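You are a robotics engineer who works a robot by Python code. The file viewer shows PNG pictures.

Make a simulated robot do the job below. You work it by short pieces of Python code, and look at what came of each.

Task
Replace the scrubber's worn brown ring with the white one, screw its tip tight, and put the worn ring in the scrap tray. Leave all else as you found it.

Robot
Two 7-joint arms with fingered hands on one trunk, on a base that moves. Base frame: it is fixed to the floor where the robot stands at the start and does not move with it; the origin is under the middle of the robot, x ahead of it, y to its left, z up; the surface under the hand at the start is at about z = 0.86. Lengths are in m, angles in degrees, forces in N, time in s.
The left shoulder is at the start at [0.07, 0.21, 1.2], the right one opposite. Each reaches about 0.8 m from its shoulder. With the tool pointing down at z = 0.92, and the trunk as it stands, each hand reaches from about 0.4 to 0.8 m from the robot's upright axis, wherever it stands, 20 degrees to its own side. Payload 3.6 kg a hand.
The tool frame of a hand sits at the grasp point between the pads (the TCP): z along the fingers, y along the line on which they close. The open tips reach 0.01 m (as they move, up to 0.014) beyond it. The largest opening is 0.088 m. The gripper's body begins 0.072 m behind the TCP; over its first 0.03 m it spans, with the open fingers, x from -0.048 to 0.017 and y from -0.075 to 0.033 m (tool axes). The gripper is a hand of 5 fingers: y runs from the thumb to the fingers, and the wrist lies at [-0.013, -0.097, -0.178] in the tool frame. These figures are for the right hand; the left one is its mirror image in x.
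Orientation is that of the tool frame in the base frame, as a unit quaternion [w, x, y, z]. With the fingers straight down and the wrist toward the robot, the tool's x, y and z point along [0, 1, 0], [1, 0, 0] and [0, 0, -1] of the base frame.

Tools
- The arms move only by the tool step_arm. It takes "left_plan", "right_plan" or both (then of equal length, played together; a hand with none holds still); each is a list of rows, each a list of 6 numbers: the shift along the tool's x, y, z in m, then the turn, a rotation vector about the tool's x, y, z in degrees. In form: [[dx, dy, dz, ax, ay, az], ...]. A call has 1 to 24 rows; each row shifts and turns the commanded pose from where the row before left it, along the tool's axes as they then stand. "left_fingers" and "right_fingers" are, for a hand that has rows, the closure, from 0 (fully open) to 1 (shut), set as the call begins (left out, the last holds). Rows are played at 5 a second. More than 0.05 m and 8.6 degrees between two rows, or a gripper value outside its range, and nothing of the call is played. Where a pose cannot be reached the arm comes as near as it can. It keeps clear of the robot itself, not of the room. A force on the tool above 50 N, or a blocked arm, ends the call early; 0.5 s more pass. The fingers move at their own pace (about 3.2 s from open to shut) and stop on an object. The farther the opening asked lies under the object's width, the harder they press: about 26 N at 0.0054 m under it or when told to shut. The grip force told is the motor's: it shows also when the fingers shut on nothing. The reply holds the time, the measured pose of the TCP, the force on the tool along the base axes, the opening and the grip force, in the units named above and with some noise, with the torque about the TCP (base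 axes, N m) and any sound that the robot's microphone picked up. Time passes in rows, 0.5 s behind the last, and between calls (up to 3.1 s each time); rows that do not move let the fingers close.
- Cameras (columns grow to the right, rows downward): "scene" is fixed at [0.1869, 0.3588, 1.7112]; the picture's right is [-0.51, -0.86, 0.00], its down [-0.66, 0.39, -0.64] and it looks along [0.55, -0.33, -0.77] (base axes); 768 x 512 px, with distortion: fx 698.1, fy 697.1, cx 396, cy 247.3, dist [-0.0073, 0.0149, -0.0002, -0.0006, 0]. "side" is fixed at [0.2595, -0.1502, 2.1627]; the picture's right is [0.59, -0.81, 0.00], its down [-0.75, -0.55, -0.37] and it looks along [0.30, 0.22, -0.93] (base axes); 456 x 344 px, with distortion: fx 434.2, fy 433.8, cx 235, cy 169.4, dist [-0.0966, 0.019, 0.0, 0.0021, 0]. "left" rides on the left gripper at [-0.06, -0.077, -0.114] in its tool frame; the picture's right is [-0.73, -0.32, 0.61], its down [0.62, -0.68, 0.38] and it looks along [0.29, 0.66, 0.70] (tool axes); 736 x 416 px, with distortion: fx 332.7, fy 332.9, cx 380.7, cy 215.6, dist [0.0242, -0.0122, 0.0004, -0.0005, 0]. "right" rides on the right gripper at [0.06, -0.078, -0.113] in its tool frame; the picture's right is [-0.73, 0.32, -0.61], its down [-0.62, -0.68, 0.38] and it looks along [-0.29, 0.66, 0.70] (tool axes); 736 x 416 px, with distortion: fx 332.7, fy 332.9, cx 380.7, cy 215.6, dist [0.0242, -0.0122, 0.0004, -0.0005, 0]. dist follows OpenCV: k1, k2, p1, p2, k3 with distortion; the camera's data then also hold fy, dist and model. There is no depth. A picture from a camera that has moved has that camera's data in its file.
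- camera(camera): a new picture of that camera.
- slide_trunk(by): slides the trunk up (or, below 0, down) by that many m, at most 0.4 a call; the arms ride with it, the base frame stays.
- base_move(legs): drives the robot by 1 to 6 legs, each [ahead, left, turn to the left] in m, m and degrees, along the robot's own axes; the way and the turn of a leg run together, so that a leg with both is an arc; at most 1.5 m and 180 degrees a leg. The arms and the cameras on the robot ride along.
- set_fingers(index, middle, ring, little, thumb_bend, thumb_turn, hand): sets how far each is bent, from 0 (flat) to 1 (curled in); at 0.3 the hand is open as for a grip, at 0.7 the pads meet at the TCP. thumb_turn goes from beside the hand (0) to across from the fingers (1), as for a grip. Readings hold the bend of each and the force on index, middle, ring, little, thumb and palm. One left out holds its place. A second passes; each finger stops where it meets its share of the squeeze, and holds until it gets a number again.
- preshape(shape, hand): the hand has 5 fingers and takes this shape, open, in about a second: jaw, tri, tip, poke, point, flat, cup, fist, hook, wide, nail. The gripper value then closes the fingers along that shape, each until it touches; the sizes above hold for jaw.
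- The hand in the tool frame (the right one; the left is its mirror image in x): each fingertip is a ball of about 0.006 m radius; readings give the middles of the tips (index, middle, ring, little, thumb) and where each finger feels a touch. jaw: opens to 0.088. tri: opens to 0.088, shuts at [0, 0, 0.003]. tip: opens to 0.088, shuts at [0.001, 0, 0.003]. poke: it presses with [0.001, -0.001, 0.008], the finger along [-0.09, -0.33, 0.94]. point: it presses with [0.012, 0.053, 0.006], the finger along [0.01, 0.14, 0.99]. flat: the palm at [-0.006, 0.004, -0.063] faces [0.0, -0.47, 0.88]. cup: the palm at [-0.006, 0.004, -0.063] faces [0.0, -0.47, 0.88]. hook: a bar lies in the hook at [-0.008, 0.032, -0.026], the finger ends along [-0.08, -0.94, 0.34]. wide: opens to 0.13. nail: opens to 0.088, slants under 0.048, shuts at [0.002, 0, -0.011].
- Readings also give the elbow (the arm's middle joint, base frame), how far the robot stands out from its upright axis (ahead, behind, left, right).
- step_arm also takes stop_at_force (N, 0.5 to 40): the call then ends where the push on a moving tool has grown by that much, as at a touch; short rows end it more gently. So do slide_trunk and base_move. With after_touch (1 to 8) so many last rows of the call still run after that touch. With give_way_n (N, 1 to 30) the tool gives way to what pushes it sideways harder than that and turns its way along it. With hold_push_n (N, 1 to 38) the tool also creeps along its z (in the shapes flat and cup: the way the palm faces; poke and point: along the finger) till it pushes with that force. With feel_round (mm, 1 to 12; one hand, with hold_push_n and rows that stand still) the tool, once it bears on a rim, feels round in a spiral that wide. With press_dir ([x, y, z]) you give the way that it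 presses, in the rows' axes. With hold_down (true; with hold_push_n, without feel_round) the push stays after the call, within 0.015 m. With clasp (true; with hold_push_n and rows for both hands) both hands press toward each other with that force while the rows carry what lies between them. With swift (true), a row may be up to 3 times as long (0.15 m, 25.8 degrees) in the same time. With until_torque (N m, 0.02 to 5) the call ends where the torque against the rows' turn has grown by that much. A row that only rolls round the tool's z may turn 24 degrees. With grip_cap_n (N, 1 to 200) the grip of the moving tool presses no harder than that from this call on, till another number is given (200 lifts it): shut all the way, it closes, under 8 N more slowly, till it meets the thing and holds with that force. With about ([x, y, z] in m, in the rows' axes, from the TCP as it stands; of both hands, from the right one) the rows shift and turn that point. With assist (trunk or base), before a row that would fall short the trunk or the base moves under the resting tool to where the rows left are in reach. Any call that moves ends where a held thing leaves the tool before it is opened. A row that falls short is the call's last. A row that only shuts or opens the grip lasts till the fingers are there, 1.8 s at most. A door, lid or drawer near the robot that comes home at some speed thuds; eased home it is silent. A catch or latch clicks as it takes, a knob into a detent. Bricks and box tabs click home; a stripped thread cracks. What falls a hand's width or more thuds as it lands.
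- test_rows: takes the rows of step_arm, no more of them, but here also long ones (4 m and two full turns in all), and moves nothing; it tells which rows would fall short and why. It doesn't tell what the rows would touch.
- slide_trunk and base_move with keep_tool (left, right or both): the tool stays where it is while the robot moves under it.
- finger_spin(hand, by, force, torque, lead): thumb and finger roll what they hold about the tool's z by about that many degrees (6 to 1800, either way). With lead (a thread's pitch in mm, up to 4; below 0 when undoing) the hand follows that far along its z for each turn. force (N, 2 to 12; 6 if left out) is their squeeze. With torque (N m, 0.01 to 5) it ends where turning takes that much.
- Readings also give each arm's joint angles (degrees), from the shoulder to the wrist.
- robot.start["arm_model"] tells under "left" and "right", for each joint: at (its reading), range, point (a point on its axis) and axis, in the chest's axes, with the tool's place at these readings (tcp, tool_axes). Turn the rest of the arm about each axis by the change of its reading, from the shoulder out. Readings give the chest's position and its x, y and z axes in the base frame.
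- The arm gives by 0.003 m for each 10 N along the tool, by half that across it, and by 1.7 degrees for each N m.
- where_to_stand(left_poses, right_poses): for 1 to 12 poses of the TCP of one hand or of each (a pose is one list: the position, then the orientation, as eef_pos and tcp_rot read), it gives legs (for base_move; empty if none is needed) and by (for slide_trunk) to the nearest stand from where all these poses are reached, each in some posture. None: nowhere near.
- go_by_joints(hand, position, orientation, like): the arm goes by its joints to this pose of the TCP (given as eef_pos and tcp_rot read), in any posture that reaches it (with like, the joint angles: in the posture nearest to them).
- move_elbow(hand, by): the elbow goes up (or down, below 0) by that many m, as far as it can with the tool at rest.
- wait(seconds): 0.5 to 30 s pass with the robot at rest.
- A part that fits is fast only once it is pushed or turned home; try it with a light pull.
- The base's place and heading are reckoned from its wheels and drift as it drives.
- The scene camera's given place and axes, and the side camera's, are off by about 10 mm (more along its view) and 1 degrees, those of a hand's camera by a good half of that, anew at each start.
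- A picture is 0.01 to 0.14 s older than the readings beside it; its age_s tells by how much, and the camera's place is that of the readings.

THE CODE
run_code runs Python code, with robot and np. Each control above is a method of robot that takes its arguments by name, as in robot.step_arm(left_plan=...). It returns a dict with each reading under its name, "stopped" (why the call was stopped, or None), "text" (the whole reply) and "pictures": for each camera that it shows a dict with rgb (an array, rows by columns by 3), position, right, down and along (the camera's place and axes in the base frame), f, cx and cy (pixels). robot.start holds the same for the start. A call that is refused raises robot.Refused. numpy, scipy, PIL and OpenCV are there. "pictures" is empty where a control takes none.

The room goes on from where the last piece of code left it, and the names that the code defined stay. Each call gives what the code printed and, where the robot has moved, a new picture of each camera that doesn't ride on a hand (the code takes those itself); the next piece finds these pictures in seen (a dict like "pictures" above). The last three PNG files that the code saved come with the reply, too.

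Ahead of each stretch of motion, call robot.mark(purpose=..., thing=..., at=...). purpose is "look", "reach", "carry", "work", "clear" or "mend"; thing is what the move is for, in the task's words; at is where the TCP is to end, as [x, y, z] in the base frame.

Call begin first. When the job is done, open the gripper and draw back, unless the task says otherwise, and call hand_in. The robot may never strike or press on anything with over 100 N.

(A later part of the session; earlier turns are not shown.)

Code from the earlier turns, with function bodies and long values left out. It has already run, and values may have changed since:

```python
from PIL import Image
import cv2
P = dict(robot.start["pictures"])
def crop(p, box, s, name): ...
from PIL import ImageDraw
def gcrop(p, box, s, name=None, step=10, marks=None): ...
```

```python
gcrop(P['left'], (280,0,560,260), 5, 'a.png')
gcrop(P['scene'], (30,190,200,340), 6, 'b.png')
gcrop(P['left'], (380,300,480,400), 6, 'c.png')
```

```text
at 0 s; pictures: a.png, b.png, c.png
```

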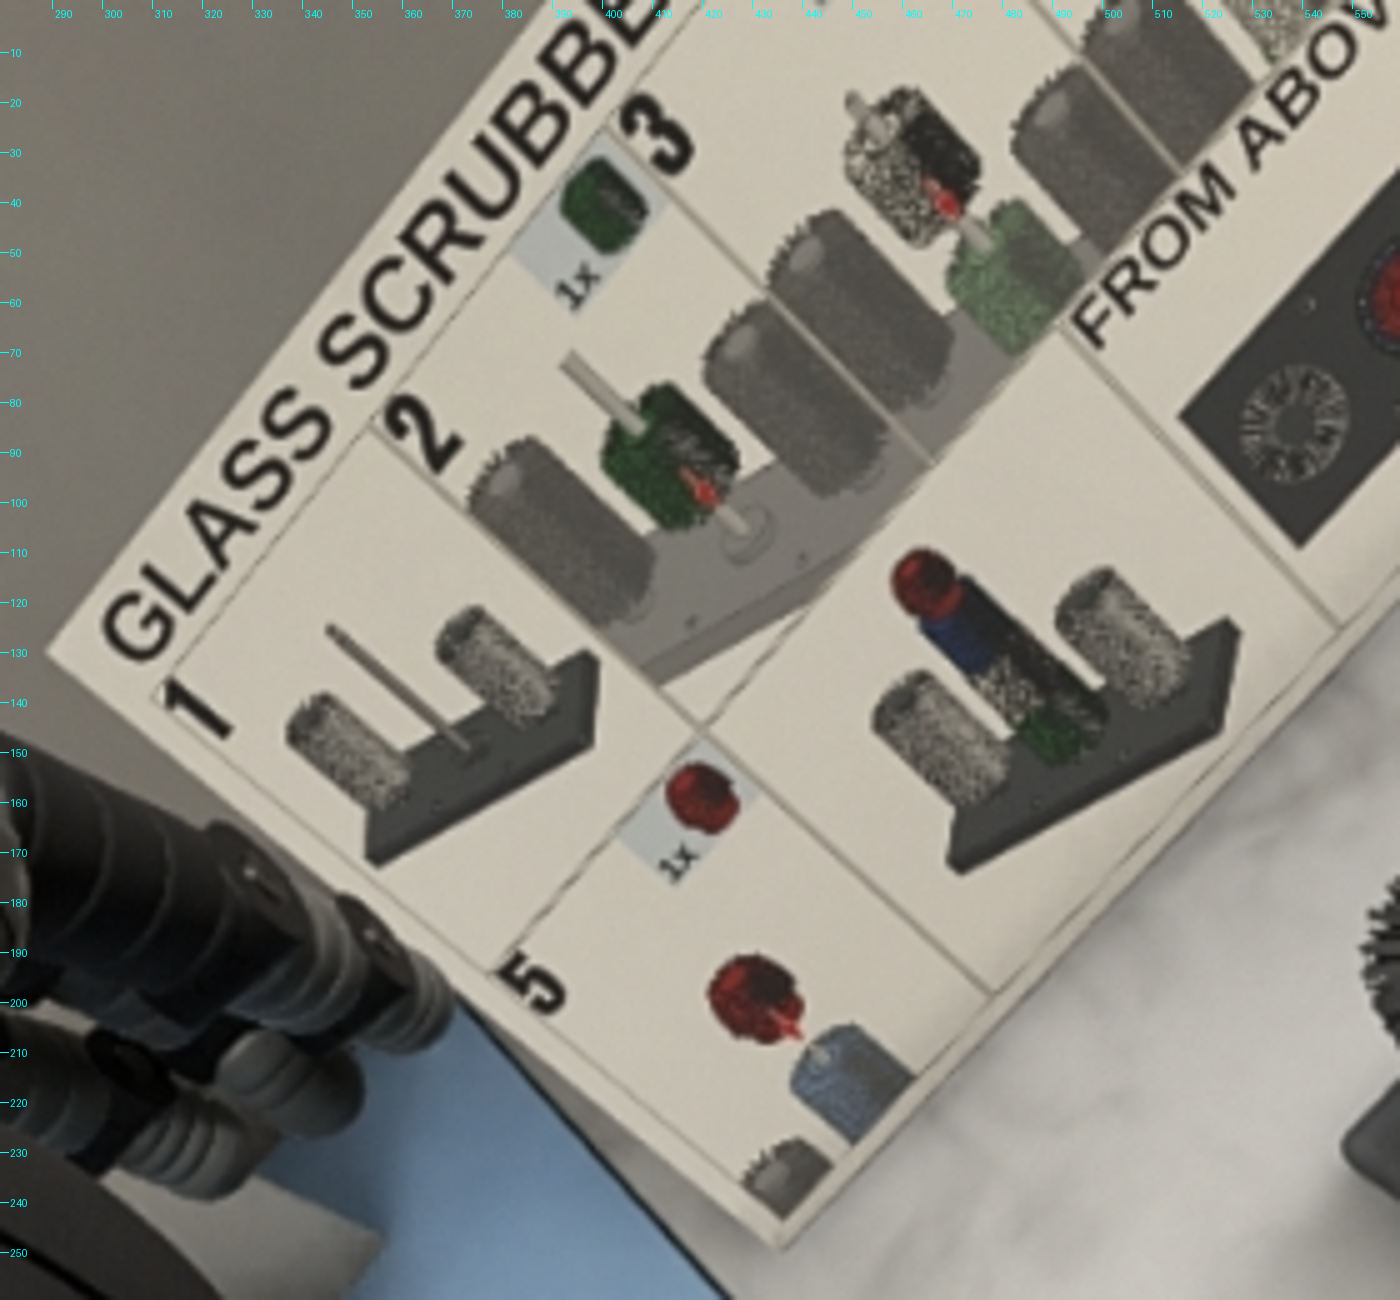

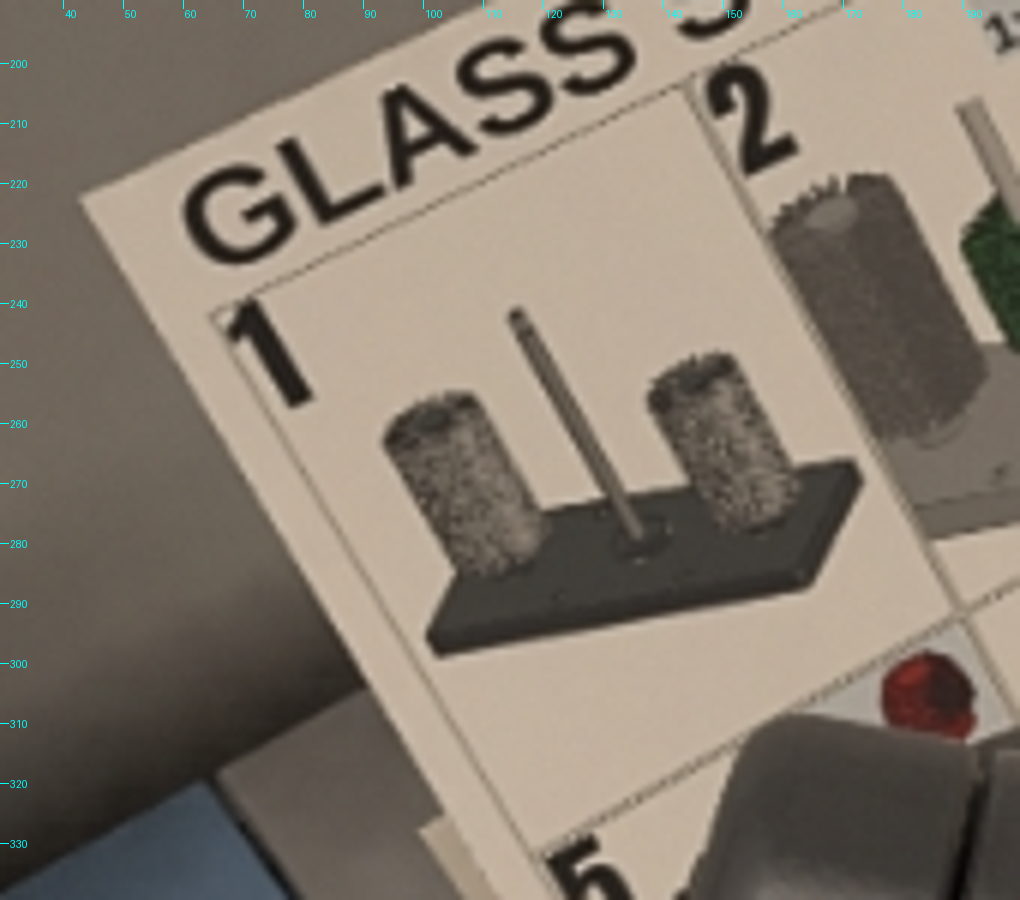

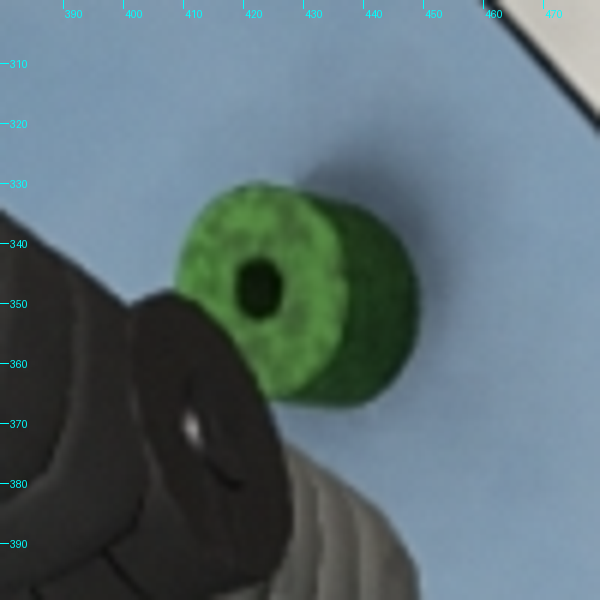

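```python
from scipy.spatial.transform import Rotation as Rot, Slerp
from scipy.optimize import least_squares
np.set_printoptions(precision=4, suppress=True, linewidth=160)
def px(o,s,X,Y): return (o[0]+X/s-0.5, o[1]+Y/s-0.5)
def q2R(q): return Rot.from_quat([q[1],q[2],q[3],q[0]]).as_matrix()
def R2q(R):
    q=Rot.from_matrix(R).as_quat(); return [q[3],q[0],q[1],q[2]]
for k in P: P[k]['cam']=k
V={'scene':P['scene'],'side':P['side'],'L0':P['left'],'R0':P['right']}
obs=[]
def add(v,o,s,d):
    for n,(X,Y) in d.items(): obs.append((v,n,px(o,s,X,Y)))
add('scene',(280,260),5,dict(red=(532,167),bR=(776,227),bL=(267,603),sL=(513,833),sR=(738,652)))
add('scene',(380,150),6,dict(white=(226,216)))
add('scene',(270,70),4.5,dict(cTR=(308,57),f1=(149,867),f2=(487,666),f3=(540,812),f4=(214,1016),fc=(352,838),tc=(699,202)))
add('scene',(30,190),6,dict(cTL=(78,197)))
add('side',(170,130),7,dict(red=(375,224),bR=(566,396),bL=(201,241),sL=(268,452),sR=(432,524),white=(1151,168)))
add('side',(110,25),5,dict(cTL=(412,54),cTR=(1085,322),f1=(737,514),f2=(941,602),f3=(914,670),f4=(715,583),fc=(826,594),tc=(1449,563),green=(112,528)))
add('L0',(530,0),4,dict(red=(435,175),bR=(738,192),bL=(210,746),sL=(520,879),sR=(744,658),f2=(228,14),f3=(323,136),fc=(130,234)))
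add('L0',(280,0),5,dict(cTL=(45,652),f1=(1177,416),f4=(1299,549)))
add('L0',(380,300),6,dict(green=(259,289)))
add('R0',(0,90),5,dict(bR=(412,524),sR=(85,778)))
add('R0',(180,140),6,dict(white=(663,157)))
add('R0',(90,0),5,dict(cTR=(1100,98),f1=(198,369),f2=(682,666),f3=(597,809),f4=(120,539),fc=(412,605),tc=(1404,828)))
C={k:np.zeros(6) for k in ['scene','side','left','right']}
def campose(p,c=None):
    if c is None: c=C[p['cam']]
    R=np.array([p['right'],p['down'],p['along']]).T
    u,_,vt=np.linalg.svd(R); R=u@vt
    return np.array(p['position'])+R@c[:3], R@Rot.from_rotvec(c[3:]).as_matrix()
def proj(p,X,c=None):
    t,R=campose(p,c)
    Y=(np.atleast_2d(X)-t)@R
    x=Y[:,0]/Y[:,2]; y=Y[:,1]/Y[:,2]
    k1,k2,p1,p2,k3=p['dist']; r2=x*x+y*y
    f=1+k1*r2+k2*r2*r2+k3*r2**3
    xd=x*f+2*p1*x*y+p2*(r2+2*x*x); yd=y*f+p1*(r2+2*y*y)+2*p2*x*y
    out=np.c_[p['f']*xd+p['cx'],p['fy']*yd+p['cy']]
    return out[0] if np.ndim(X)==1 else out
def ray(p,uv):
    t,R=campose(p)
    K=np.array([[p['f'],0,p['cx']],[0,p['fy'],p['cy']],[0,0,1]])
    n=cv2.undistortPoints(np.array([[uv]],float),K,np.array(p['dist'],float))[0,0]
    d=R@np.array([n[0],n[1],1]); return t,d/np.linalg.norm(d)
def onz(p,uv,z):
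    t,d=ray(p,uv); return t+d*(z-t[2])/d[2]
def tri(l):
    A=np.zeros((3,3));b=np.zeros(3)
    for p,uv in l:
        t,d=ray(p,uv); M=np.eye(3)-np.outer(d,d); A+=M;b+=M@t
    return np.linalg.solve(A,b)
known=[]  # (view, X, uv, sigma)
extra=lambda X: [(X['bL'][2]-X['bR'][2])/0.0005,(X['sL'][2]-X['sR'][2])/0.0005,(X['cTL'][2]-X['cTR'][2])/0.0005]
def BA(verbose=True):
    global X
    names=sorted({n for _,n,_ in obs if sum(1 for o in obs if o[1]==n)>1})
    X0=np.array([tri([(V[v],uv) for v,n,uv in obs if n==m]) for m in names])
    cams=list(C)
    def res(x):
        cs={k:x[6*i:6*i+6] for i,k in enumerate(cams)}
        XX=dict(zip(names,x[24:].reshape(-1,3)))
        r=[]
        for v,n,uv in obs:
            if n in XX: r+=list((proj(V[v],XX[n],cs[V[v]['cam']])-uv)/0.4)
        for v,Xk,uv,sg in known:
            r+=list((proj(V[v],np.array(Xk),cs[V[v]['cam']])-uv)/sg)
        for k in cams:
            s=1 if k in('scene','side') else 0.55
            r+=list(cs[k][:3]/(np.array([.006,.006,.01])*s))+list(cs[k][3:]/(np.radians(.6)*s))
        r+=extra(XX)
        return np.array(r)
    s=least_squares(res,np.r_[np.concatenate([C[k] for k in cams]),X0.ravel()],x_scale=0.01,loss='soft_l1',f_scale=2)
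    for i,k in enumerate(cams): C[k]=s.x[6*i:6*i+6]
    X=dict(zip(names,s.x[24:].reshape(-1,3)))
    cov=np.linalg.inv(s.jac.T@s.jac); sd=np.sqrt(np.diag(cov))[24:].reshape(-1,3)
    if verbose:
        for k in cams: print(k,C[k][:3]*1000,np.degrees(C[k][3:]))
        for n,e in zip(names,sd): print(n,X[n],e*1000,[ (v,np.round(proj(V[v],X[n])-uv,1).tolist()) for v,m,uv in obs if m==n])
BA()
```

```text
scene [-3.2402  0.9843 -8.7444] [ 0.8634 -0.5486 -1.319 ]
side [-2.4156  2.3914  9.6566] [ 0.0792 -0.1682 -0.2933]
left [-1.4591 -1.3447  2.9973] [ 0.002  -0.083   0.2929]
right [ 1.1987  2.2418 -0.4634] [-0.2955 -0.0187 -0.1717]
bL [0.5778 0.2205 0.9954] [3.9814 2.8154 5.8441] [('scene', [0.1, -0.1]), ('side', [-0.2, 0.1]), ('L0', [-0.1, 0.0])]
bR [0.6122 0.0596 0.9954] [4.1868 2.755  5.8292] [('scene', [0.1, 0.1]), ('side', [-0.0, 0.1]), ('L0', [-0.0, 0.0]), ('R0', [0.0, -0.1])]
cTL [0.8523 0.4467 1.1266] [6.1869 4.5054 5.1011] [('scene', [-0.0, 0.1]), ('side', [0.1, -0.2]), ('L0', [0.0, -0.1])]
cTR [0.9282 0.0323 1.1265] [6.7362 3.2012 5.1038] [('scene', [0.1, 0.0]), ('side', [-0.1, -0.0]), ('R0', [0.0, -0.0])]
f1 [0.7971 0.1646 0.947 ] [5.764  3.035  6.6338] [('scene', [-0.0, -0.0]), ('side', [0.1, -0.1]), ('L0', [0.1, 0.0]), ('R0', [-0.1, 0.0])]
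f2 [0.8218 0.0295 0.9471] [6.0295 3.1773 6.703 ] [('scene', [-0.1, 0.1]), ('side', [-0.0, -0.1]), ('L0', [0.0, -0.1]), ('R0', [-0.0, 0.2])]
f3 [0.7941 0.0242 0.8972] [5.8762 3.2153 7.2002] [('scene', [0.1, -0.1]), ('side', [-0.1, 0.3]), ('L0', [-0.1, 0.0]), ('R0', [0.0, 0.0])]
f4 [0.7692 0.1595 0.8978] [5.6136 3.0434 7.1209] [('scene', [-0.1, -0.2]), ('side', [0.0, 0.3]), ('L0', [0.1, 0.1]), ('R0', [-0.0, -0.0])]
fc [0.7953 0.0945 0.9227] [5.7991 3.0353 6.8858] [('scene', [0.1, -0.1]), ('side', [-0.1, -0.3]), ('L0', [0.1, 0.1]), ('R0', [-0.0, 0.0])]
green [0.5725 0.5025 0.8899] [ 7.0058  9.22   17.261 ] [('side', [0.1, 0.2]), ('L0', [-0.1, 0.0])]
red [0.5951 0.1399 1.093 ] [3.958  2.6202 5.0147] [('scene', [-0.1, -0.1]), ('side', [-0.0, 0.3]), ('L0', [-0.0, -0.0])]
sL [0.5492 0.1715 0.8788] [4.039  2.8445 6.9775] [('scene', [0.0, 0.1]), ('side', [0.0, -0.2]), ('L0', [0.0, -0.1])]
sR [0.566  0.0933 0.8788] [4.13   2.8436 6.9637] [('scene', [-0.0, 0.1]), ('side', [0.2, -0.3]), ('L0', [0.0, -0.0]), ('R0', [-0.0, 0.0])]
tc [ 1.0866 -0.2165  0.8638] [9.8129 5.4998 8.9292] [('scene', [-0.0, -0.1]), ('side', [-0.0, -0.0]), ('R0', [-0.1, 0.1])]
white [ 0.8773 -0.0738  0.9181] [6.8523 3.8167 7.3775] [('scene', [0.0, 0.1]), ('side', [-0.1, 0.0]), ('R0', [0.1, -0.1])]
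at 0 s; pictures: none, as the robot has not moved
```

```python
def circ(c,r,n=48,R=np.eye(3)):
    a=np.linspace(0,2*np.pi,n,endpoint=False)
    return np.array(c)+np.c_[r*np.cos(a),r*np.sin(a),0*a]@R.T
ax=X['red'][:2]
pts=np.vstack([circ([*ax,1.093],.010),circ([*ax,1.072],.024),circ([*ax,1.052],.02),circ([*ax,1.048],.0275),circ([*ax,.995],.0275),circ([*ax,.94],.0275),circ([*ax,.885],.0275),circ(X['white'],.0275),circ(X['white'],.0055),circ(X['white'],.011),circ([*X['white'][:2],.863],.0275)])
gcrop(P['scene'], (340,270,440,420), 8, 'a.png',marks=proj(P['scene'],pts))
gcrop(P['left'], (590,10,700,210), 6, 'b.png',marks=proj(P['left'],pts))
gcrop(P['right'], (250,140,320,200), 12, 'c.png',marks=proj(P['right'],pts))
for uv in [(553,250),(998,555),(655,845),(204,503)]:
    print(onz(P['scene'],px((380,150),6,*uv),0.903))
for uv in [(778,432),(635,915),(95,735),(338,220)]:
    print(onz(P['right'],px((180,140),6,*uv),0.903))
for uv in [(693,303),(480,511)]: print('edge',onz(P['scene'],uv,.863))
for uv in [(121,208),(350,308)]: print('edge',onz(P['side'],uv,.863))
print(onz(P['scene'],(403.3,264.8),.863), onz(P['left'],px((280,0),5,782,1250),.863))
```

```text
[ 0.8354 -0.1543  0.903 ]
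[ 0.6859 -0.1932  0.903 ]
[ 0.6512 -0.0622  0.903 ]
[ 0.8013 -0.0227  0.903 ]
[ 0.8349 -0.1513  0.903 ]
[ 0.6858 -0.1921  0.903 ]
[ 0.6492 -0.0622  0.903 ]
[ 0.799  -0.0203  0.903 ]
edge [ 0.5029 -0.3409  0.863 ]
edge [0.3995 0.1175 0.863 ]
edge [0.3552 0.3652 0.863 ]
edge [ 0.5196 -0.3644  0.863 ]
[0.7819 0.0062 0.863 ] [0.7067 0.4192 0.863 ]
at 0 s; pictures: a.png, b.png, c.png
```

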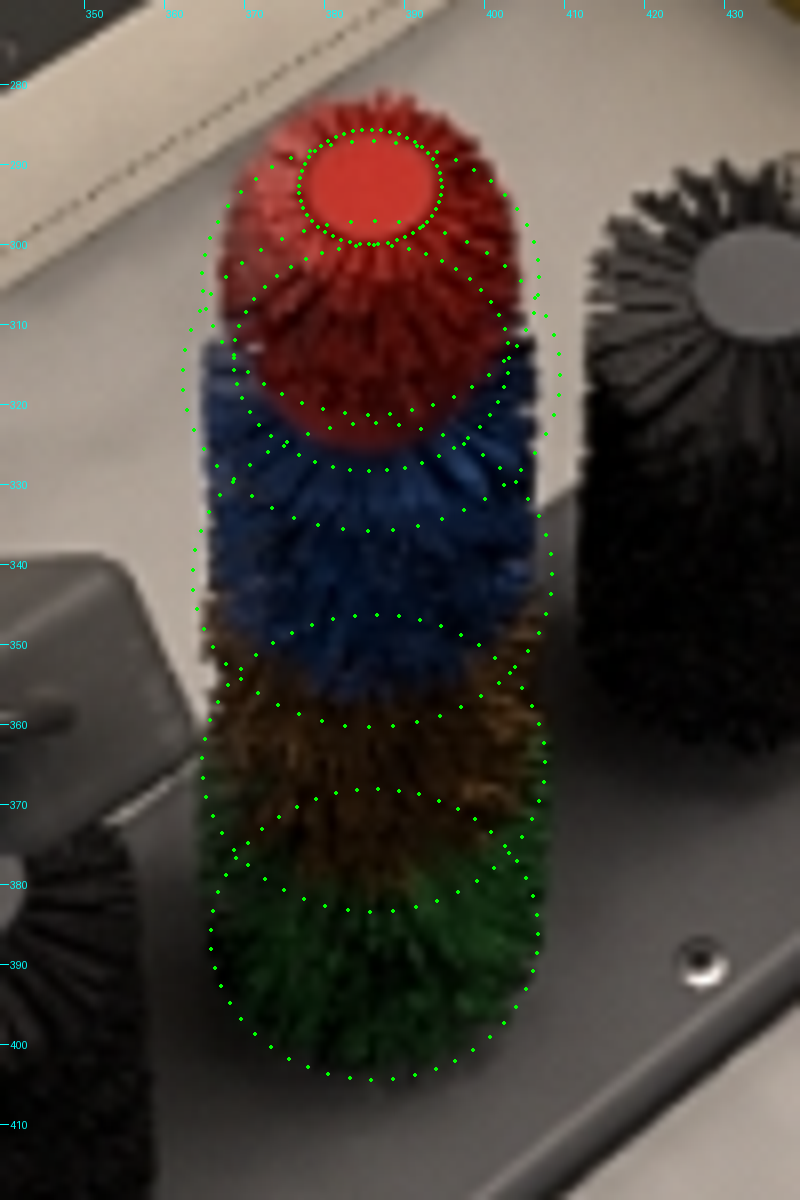

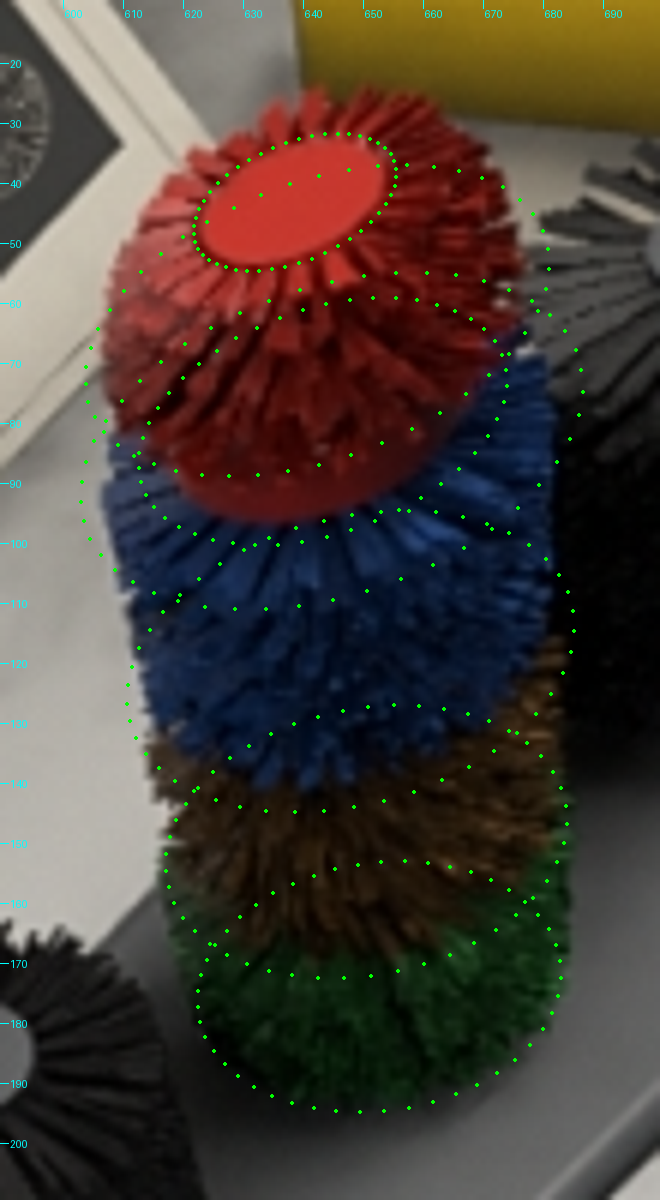

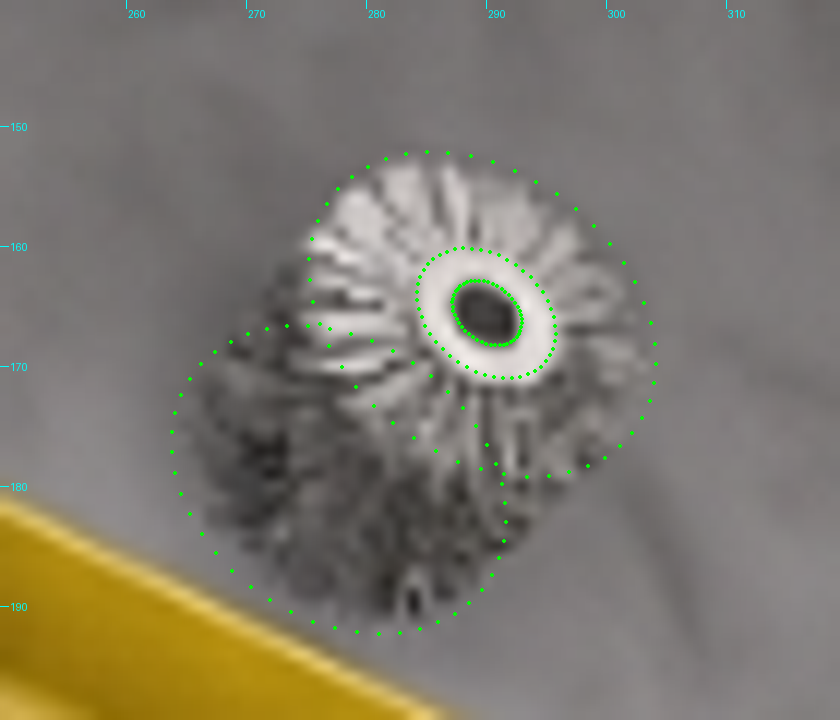

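```python
AM=robot.start['arm_model']
def fk(h,q,full=False):
    m=AM[h]; R=np.eye(3); t=np.zeros(3); pts=[]; axs=[]
    for a,p,d in zip(m['axis'],m['point'],np.radians(np.array(q)-m['at'])):
        a=np.array(a)/np.linalg.norm(a); p=np.array(p)
        pts.append(R@p+t); axs.append(R@a)
        Ri=Rot.from_rotvec(a*d).as_matrix()
        t=t+R@(p-Ri@p); R=R@Ri
    T=R@np.array(m['tcp'])+t; RR=R@np.array(m['tool_axes']).T
    return (T,RR,np.array(pts),np.array(axs)) if full else (T,RR)
def ik(h,p,R,q0,chest=np.array([0.002,0,1.2]),hd=0):
    Rc=Rot.from_euler('z',hd,degrees=True).as_matrix()
    p=Rc.T@(np.array(p)-chest); R=Rc.T@R
    rg=np.array(AM[h]['range']); q=np.clip(np.array(q0,float),rg[:,0]+.01,rg[:,1]-.01); q0=q.copy()
    def f(q):
        T,RR=fk(h,q)
        return np.r_[(T-p)*1000,np.degrees(Rot.from_matrix(RR@R.T).as_rotvec())*3,(q-q0)*0.003]
    def j(q):
        T,RR,pts,axs=fk(h,q,True)
        return np.vstack([np.cross(axs,T-pts).T*1000*np.pi/180,axs.T*3,np.eye(7)*0.003])
    s=least_squares(f,q,j,bounds=(rg[:,0],rg[:,1]),max_nfev=40)
    return s.x,np.linalg.norm(s.fun[:6])
R0=np.array([[0,1,0],[1,0,0],[0,0,-1.]]).T
def RZ(a): return Rot.from_euler('z',a,degrees=True).as_matrix()
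def ori(yaw,roll=0,pitch=0): return RZ(yaw)@R0@Rot.from_euler('y',roll,degrees=True).as_matrix()@Rot.from_euler('x',pitch,degrees=True).as_matrix()
print('up in tool', ori(0,30).T@[0,0,1], ori(0,-30).T@[0,0,1])
for chest,hd in [((0,0,1.2),0),((0.117,0.025,1.2),12),((0.15,0,1.2),0),((0.13,-0.04,1.2),12)]:
    print(chest,hd)
    for h in ['left','right']:
        ok=[]
        y0=-30 if h=='left' else 40
        for sgn in (1,-1):
            q=AM[h]['at']
            for yaw in range(y0,y0+sgn*181,sgn*15):
                q,e=ik(h,[.595,.14,1.07],ori(yaw),q,np.array(chest),hd)
                if e<1: ok.append(yaw)
                else: break
        print(h,min(ok) if ok else None,max(ok) if ok else None)
print(robot.where_to_stand(right_poses=[[.877,-.074,.90]+R2q(ori(12)),[.595,.14,1.12]+R2q(ori(12))],left_poses=[[.595,.14,1.07]+R2q(ori(0))])['text'])
gcrop(P['side'], (0,180,400,344), 3.5, 'a.png',step=20)
im=Image.fromarray((255*(P['scene']['rgb']/255.)**0.5).astype('uint8')); im.resize((1536,1024)).save('b.png')
for z in (0.2,0.3,0.4): print(z,[onz(P['side'],uv,z) for uv in [(135,325),(160,301),(200,320),(228,342)]])
```

```text
up in tool [ 0.5    0.    -0.866] [-0.5    0.    -0.866]
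(0, 0, 1.2) 0
left -105 75
right -20 85
(0.117, 0.025, 1.2) 12
left -120 90
right -65 145
(0.15, 0, 1.2) 0
left -135 90
right -35 145
(0.13, -0.04, 1.2) 12
left -120 90
right -35 145
legs: [[0.225, 0.0, 0.0], [0.0, 0.0, 15.0]]
by: 0.0
0.2 [array([0.0441, 0.2319, 0.2   ]), array([0.1878, 0.2094, 0.2   ]), array([0.2295, 0.0203, 0.2   ]), array([ 0.2288, -0.1301,  0.2   ])]
0.3 [array([0.0551, 0.2125, 0.3   ]), array([0.1915, 0.1912, 0.3   ]), array([0.231 , 0.0117, 0.3   ]), array([ 0.2303, -0.131 ,  0.3   ])]
0.4 [array([0.0661, 0.1931, 0.4   ]), array([0.1951, 0.1729, 0.4   ]), array([0.2325, 0.0031, 0.4   ]), array([ 0.2319, -0.1319,  0.4   ])]
at 0 s; pictures: scene, side, a.png, b.png
```

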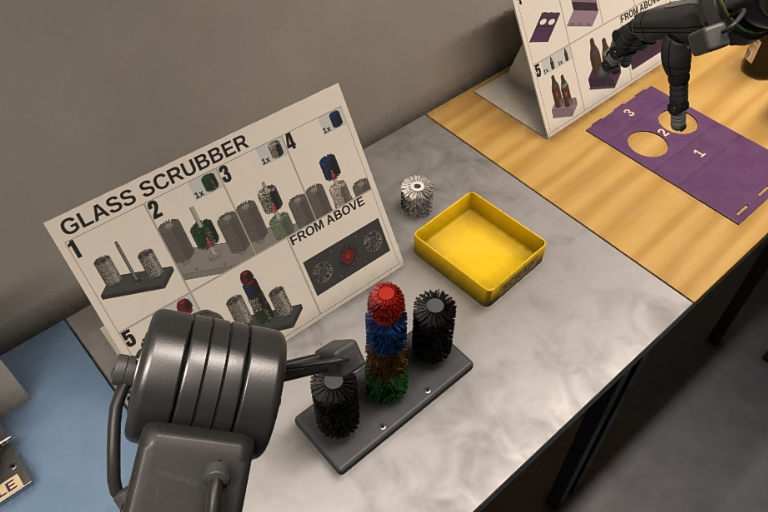

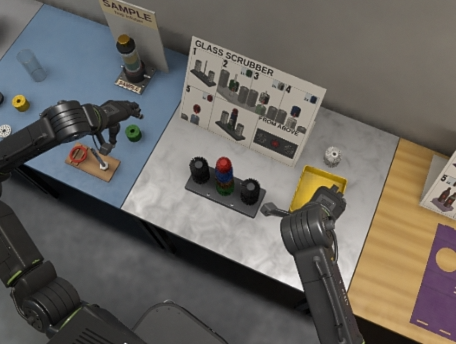

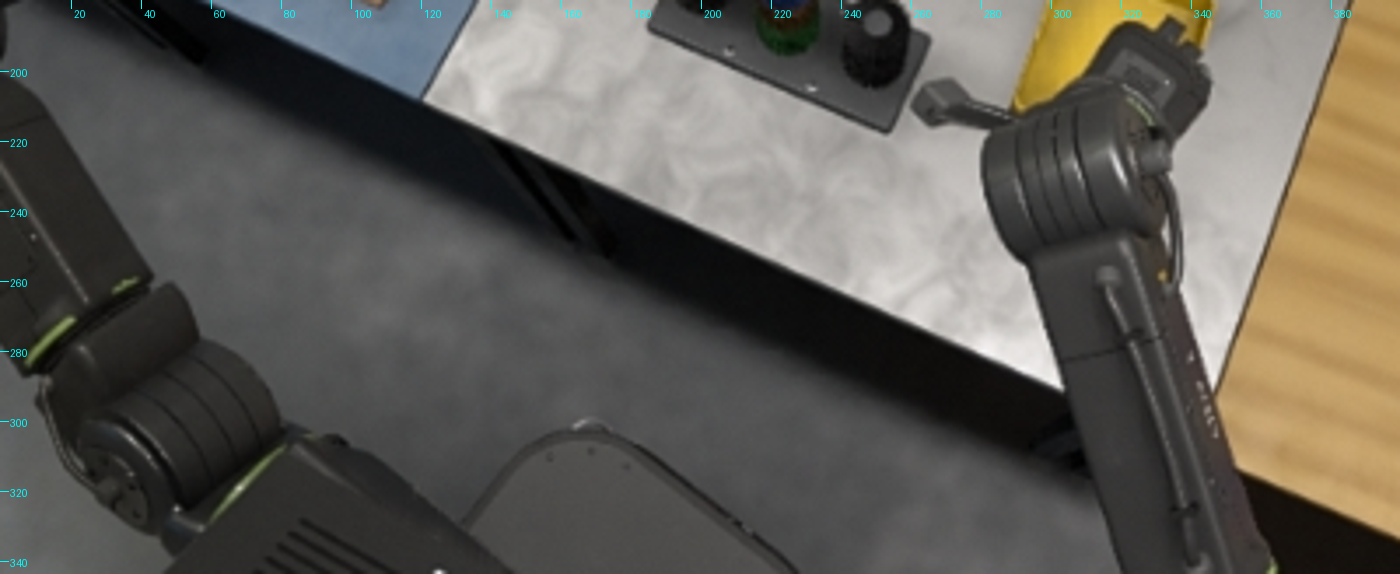

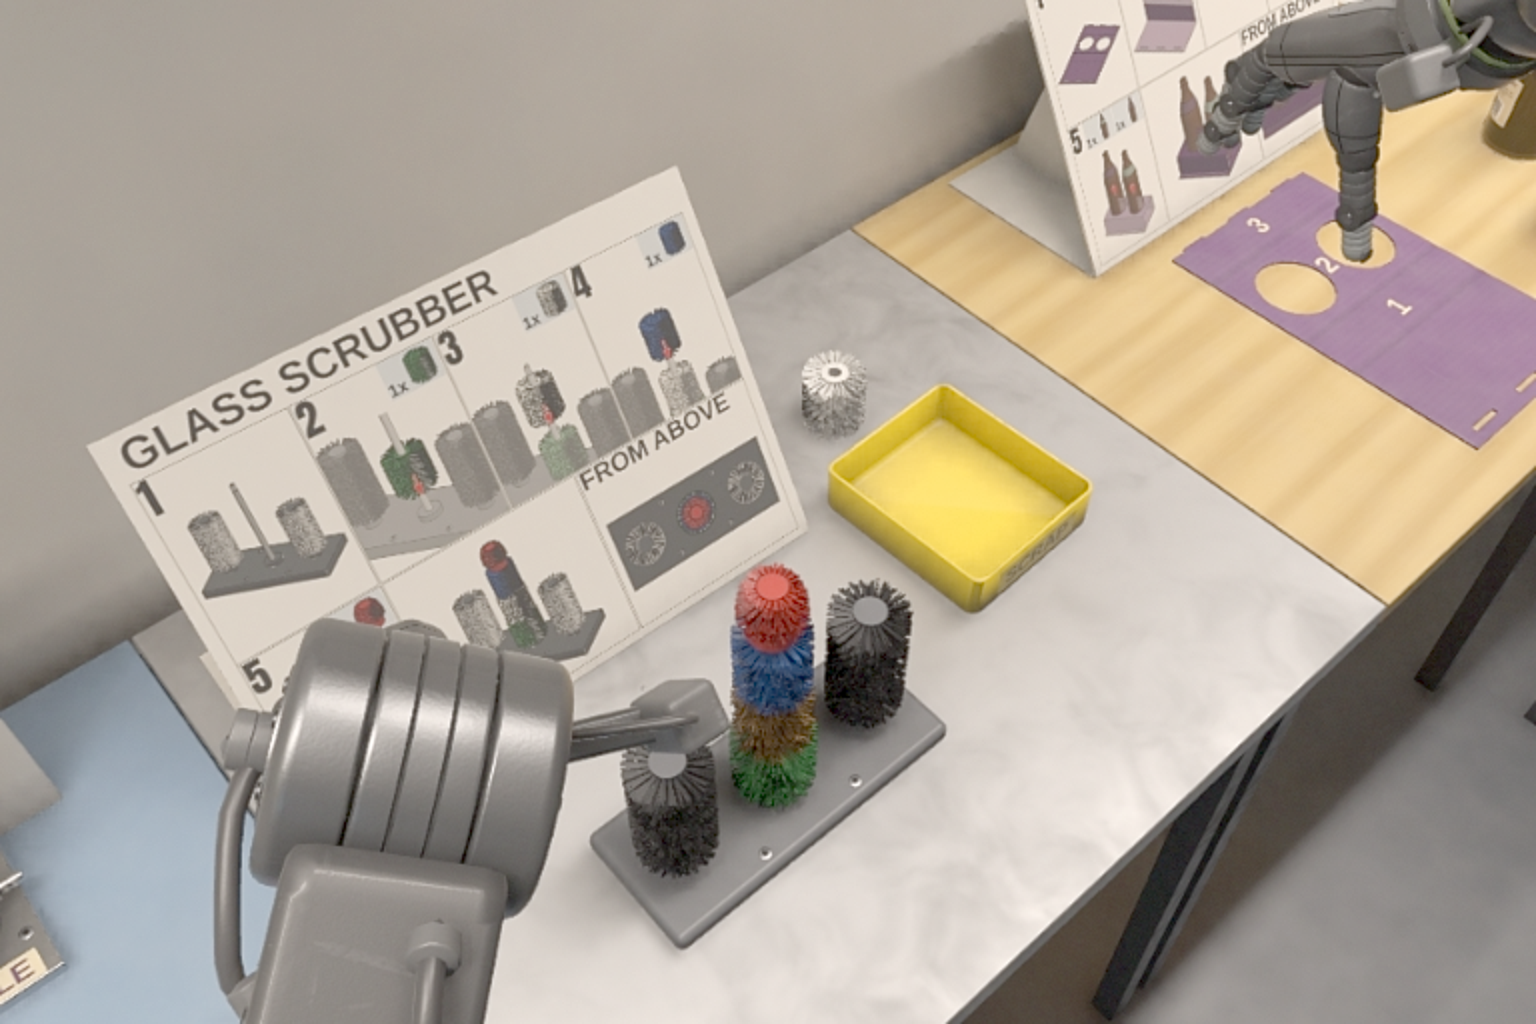

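```python
def simpath(h,way,q,chest,hd,verbose=True):
    Rc=RZ(hd); T,R=fk(h,q); p=Rc@T+chest; R=Rc@R
    rg=np.array(AM[h]['range'])
    for name,p1,R1 in way:
        sl=Slerp([0,1],Rot.from_matrix([R,R1])); em=0
        for s in np.linspace(0,1,9)[1:]:
            q,e=ik(h,p+(np.array(p1)-p)*s,sl(s).as_matrix(),q,chest,hd); em=max(em,e)
        if verbose: print('  ',name,'err %.1f end %.1f'%(em,e),np.round(q),'margin',np.round(np.minimum(q-rg[:,0],rg[:,1]-q).min()))
        p,R=np.array(p1),R1
    return q
for chest,hd in [((0.15,0.0,1.2),12),((0.17,0.0,1.2),12),((0.17,-0.02,1.2),15)]:
    print(chest,hd)
    O=ori(12,30)
    simpath('right',[('above',[.595,.14,1.13],O),('blue',[.595,.14,1.035],O),('above',[.595,.14,1.13],O),('park',[.56,-.1,.90],O),('brown',[.595,.14,.98],O),('above',[.595,.14,1.13],O),('tray',[.743,-.107,.91],O),('aw',[.877,-.074,.97],O),('white',[.877,-.074,.90],O)],AM['right']['at'],np.array(chest),hd)
    simpath('left',[('above',[.595,.14,1.13],ori(-60)),('g',[.595,.14,1.07],ori(-110)),('g',[.595,.14,1.07],ori(-20)),('g',[.595,.14,1.07],ori(70))],AM['left']['at'],np.array(chest),hd)
```

```text
(0.15, 0.0, 1.2) 12
   above err 0.0 end 0.0 [ 117.   30. -104.  121.   67.  -55.  114.] margin 23.0
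   blue err 0.0 end 0.0 [ 106.   29. -110.  122.   47.  -54.  124.] margin 22.0
   above err 0.0 end 0.0 [ 117.   30. -103.  121.   67.  -56.  114.] margin 23.0
   park err 0.0 end 0.0 [  90.   78. -128.  137.   15.  -32.  108.] margin 7.0
   brown err 0.0 end 0.0 [  95.   29. -109.  121.   37.  -56.  124.] margin 23.0
   above err 0.0 end 0.0 [113.  31. -99. 121.  66. -59. 112.] margin 22.0
   tray err 0.0 end 0.0 [  96.   59. -125.   98.   74.  -15.   61.] margin 22.0
   aw err 0.0 end 0.0 [  87.   40. -103.   59.  116.  -33.   16.] margin 44.0
   white err 0.0 end 0.0 [ 78.  36. -99.  51. 119. -29.   7.] margin 45.0
   above err 0.0 end 0.0 [ 115.   41. -101.  108.  115.  -53.  -10.] margin 28.0
   g err 0.0 end 0.0 [ 97.  32. -92.  88. 131. -77. -69.] margin 4.0
   g err 0.0 end 0.0 [ 115.   39. -109.  122.   74.  -55.   60.] margin 22.0
   g err 0.0 end 0.0 [ 134.    2. -128.  104.  106.  -81.  140.] margin 0.0
(0.17, 0.0, 1.2) 12
   above err 0.0 end 0.0 [ 118.   29. -103.  124.   66.  -57.  118.] margin 20.0
   blue err 0.0 end 0.0 [ 106.   28. -110.  126.   46.  -57.  128.] margin 18.0
   above err 0.0 end 0.0 [ 118.   30. -103.  124.   66.  -57.  118.] margin 20.0
   park err 2.1 end 0.0 [ 105.   76. -147.  140.    5.  -33.  119.] margin 0.0
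   brown err 0.0 end 0.0 [ 104.   24. -119.  124.   35.  -54.  137.] margin 20.0
   above err 0.0 end 0.0 [ 125.   28. -110.  124.   67.  -52.  121.] margin 20.0
   tray err 0.0 end 0.0 [ 107.   56. -141.  104.   49.   -9.   92.] margin 6.0
   aw err 0.0 end 0.0 [  97.   41. -119.   67.  125.  -25.   17.] margin 28.0
   white err 0.0 end 0.0 [  85.   39. -114.   61.  128.  -21.    9.] margin 33.0
   above err 0.0 end 0.0 [ 117.   44. -102.  112.  114.  -52.   -7.] margin 29.0
   g err 0.0 end 0.0 [ 98.  35. -93.  94. 131. -75. -67.] margin 6.0
   g err 0.0 end 0.0 [ 116.   41. -109.  126.   72.  -56.   62.] margin 18.0
   g err 0.0 end 0.0 [ 135.    3. -127.  108.  107.  -81.  143.] margin 0.0
(0.17, -0.02, 1.2) 15
   above err 0.0 end 0.0 [ 119.   29. -104.  123.   66.  -59.  120.] margin 21.0
   blue err 0.0 end 0.0 [ 107.   27. -111.  125.   46.  -58.  130.] margin 19.0
   above err 0.0 end 0.0 [ 118.   29. -104.  123.   66.  -59.  120.] margin 21.0
   park err 7.1 end 0.0 [ 104.   76. -147.  142.    2.  -38.  123.] margin 0.0
   brown err 0.0 end 0.0 [ 104.   24. -119.  124.   35.  -56.  139.] margin 20.0
   above err 0.0 end 0.0 [ 124.   28. -109.  123.   67.  -54.  123.] margin 21.0
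   tray err 0.0 end 0.0 [ 106.   60. -138.  106.   44.  -13.   96.] margin 9.0
   aw err 0.0 end 0.0 [  98.   44. -121.   71.  120.  -23.   24.] margin 26.0
   white err 0.0 end 0.0 [  87.   42. -116.   65.  123.  -19.   16.] margin 31.0
   above err 0.0 end 0.0 [ 115.   42. -101.  109.  117.  -53.  -12.] margin 28.0
   g err 0.0 end 0.0 [ 98.  32. -93.  90. 131. -77. -70.] margin 4.0
   g err 0.0 end 0.0 [ 116.   40. -110.  124.   74.  -53.   58.] margin 20.0
   g err 0.0 end 0.0 [ 134.    4. -127.  108.  104.  -81.  141.] margin 0.0
at 0 s; pictures: none, as the robot has not moved
```

```python
S=dict(robot.start); LOG=[]
def upd(r):
    S.update({k:v for k,v in r.items() if k!='pictures'}); LOG.append({k:v for k,v in r.items() if k!='pictures'}); return r
def snap(c,name=None):
    r=robot.camera(camera=c); p=r['pictures'][c]; p['cam']=c
    p['S']=dict(S)
    if name: V[name]=p
    return p
robot.mark(purpose="reach", thing="scrubber's tip", at=[0.595,0.140,1.07])
r=upd(robot.base_move(legs=[[0.147,-0.013,12]]))
print(r['text'])
r=upd(robot.preshape(shape='tri',hand='left'))
print(r['text'])
for c,n in [('left','L1'),('right','R1')]:
    p=snap(c,n); gcrop(p,(0,0,736,416),2,c+'.png',step=50)
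p=snap('scene','S1'); print(p['position'],p['along'])
```

```text
clock: 2.3
left_eef_pos: [0.5473, 0.4367, 1.2222]
left_tcp_rot: [0.0, 0.63, 0.776, -0.001]
left_wrist_force: [-0.7, 0.0, 1.3]
left_ft_torque: [0.0, -0.02, -0.01]
left_gripper_width: 0.0877
left_grasp_force: 0.0
left_shape: jaw
left_bend: [0.3, 0.3, 0.3, 0.3, 0.3, 0.97]
left_finger forces: [0.0, 0.0, 0.0, 0.1, 0.1, 0.0]
left_fingertips: [[-0.005, 0.0491, 0.0023], [0.0089, 0.0501, 0.0024], [0.0228, 0.0497, 0.0002], [0.0357, 0.0483, -0.0159], [0.0005, -0.0503, 0.0015]]
left_joint angles: [141.4, 72.7, -111.7, 108.1, 91.5, -81.0, 34.6]
left_elbow: [0.1941, 0.5173, 1.2831]
right_eef_pos: [0.7148, -0.0126, 1.2927]
right_tcp_rot: [0.001, 0.631, 0.776, -0.001]
right_wrist_force: [-0.7, 0.5, -0.3]
right_ft_torque: [0.01, 0.04, -0.02]
right_gripper_width: 0.0877
right_grasp_force: 0.1
right_shape: jaw
right_bend: [0.3, 0.3, 0.3, 0.3, 0.3, 0.97]
right_finger forces: [0.1, 0.1, 0.0, 0.1, 0.0, 0.0]
right_fingertips: [[0.0049, 0.0488, 0.0015], [-0.0086, 0.0503, 0.0044], [-0.0226, 0.0495, 0.0003], [-0.0363, 0.0481, -0.0166], [-0.0003, -0.0507, 0.0011]]
right_joint angles: [134.5, 33.0, -103.6, 86.7, 96.8, -81.0, 52.5]
right_elbow: [0.4846, -0.2912, 1.3888]
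trunk travel left (down, up): [-0.736, 0.204]
robot x, y, heading: [0.1471, 0.0072, 11.5]
stands out: [0.617, 0.267, 0.565, 0.425]
chest position: [0.1489, 0.0029, 1.2006]
chest axes: [[0.9791, 0.2033, -0.0017], [-0.2033, 0.9791, -0.0007], [0.0015, 0.001, 1.0]]
clock: 3.2
left_eef_pos: [0.5483, 0.437, 1.223]
left_tcp_rot: [0.0, 0.63, 0.776, -0.002]
left_wrist_force: [-0.7, 0.0, -0.7]
left_ft_torque: [0.0, 0.02, 0.01]
left_gripper_width: 0.0862
left_grasp_force: 0.0
left_shape: tri
left_bend: [0.31, 0.3, 0.92, 0.93, 0.3, 0.97]
left_finger forces: [0.0, 0.0, 0.0, 0.0, 0.0, 0.1]
left_fingertips: [[-0.0072, 0.0489, 0.0021], [0.0069, 0.05, 0.0037], [0.0209, -0.0059, -0.0424], [0.0303, -0.0076, -0.0483], [0.0005, -0.0503, 0.0015]]
left_joint angles: [141.3, 72.6, -111.7, 108.1, 91.5, -81.0, 34.6]
left_elbow: [0.1941, 0.5193, 1.2848]
right_eef_pos: [0.7156, -0.0134, 1.2933]
right_tcp_rot: [0.0, 0.631, 0.776, -0.002]
right_wrist_force: [-0.2, 0.2, 0.6]
right_ft_torque: [0.03, 0.02, 0.04]
right_gripper_width: 0.0877
right_grasp_force: 0.1
right_shape: jaw
right_bend: [0.3, 0.3, 0.3, 0.3, 0.3, 0.97]
right_finger forces: [0.0, 0.0, 0.0, 0.1, 0.0, 0.0]
right_fingertips: [[0.0049, 0.0488, 0.0015], [-0.0086, 0.0503, 0.0044], [-0.0226, 0.0495, 0.0003], [-0.0363, 0.0481, -0.0166], [-0.0003, -0.0507, 0.0011]]
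right_joint angles: [134.4, 32.9, -103.6, 86.6, 96.8, -81.0, 52.4]
right_elbow: [0.4775, -0.2881, 1.3838]
trunk travel left (down, up): [-0.736, 0.204]
robot x, y, heading: [0.1471, 0.0072, 11.5]
stands out: [0.618, 0.267, 0.565, 0.425]
chest position: [0.1493, 0.0032, 1.1994]
chest axes: [[0.9791, 0.2034, -0.0026], [-0.2034, 0.9791, -0.0008], [0.0023, 0.0013, 1.0]]
[0.1869 0.3588 1.7112] [ 0.55   -0.3279 -0.7681]
at 3 s; pictures: scene, side, left.png, right.png
```

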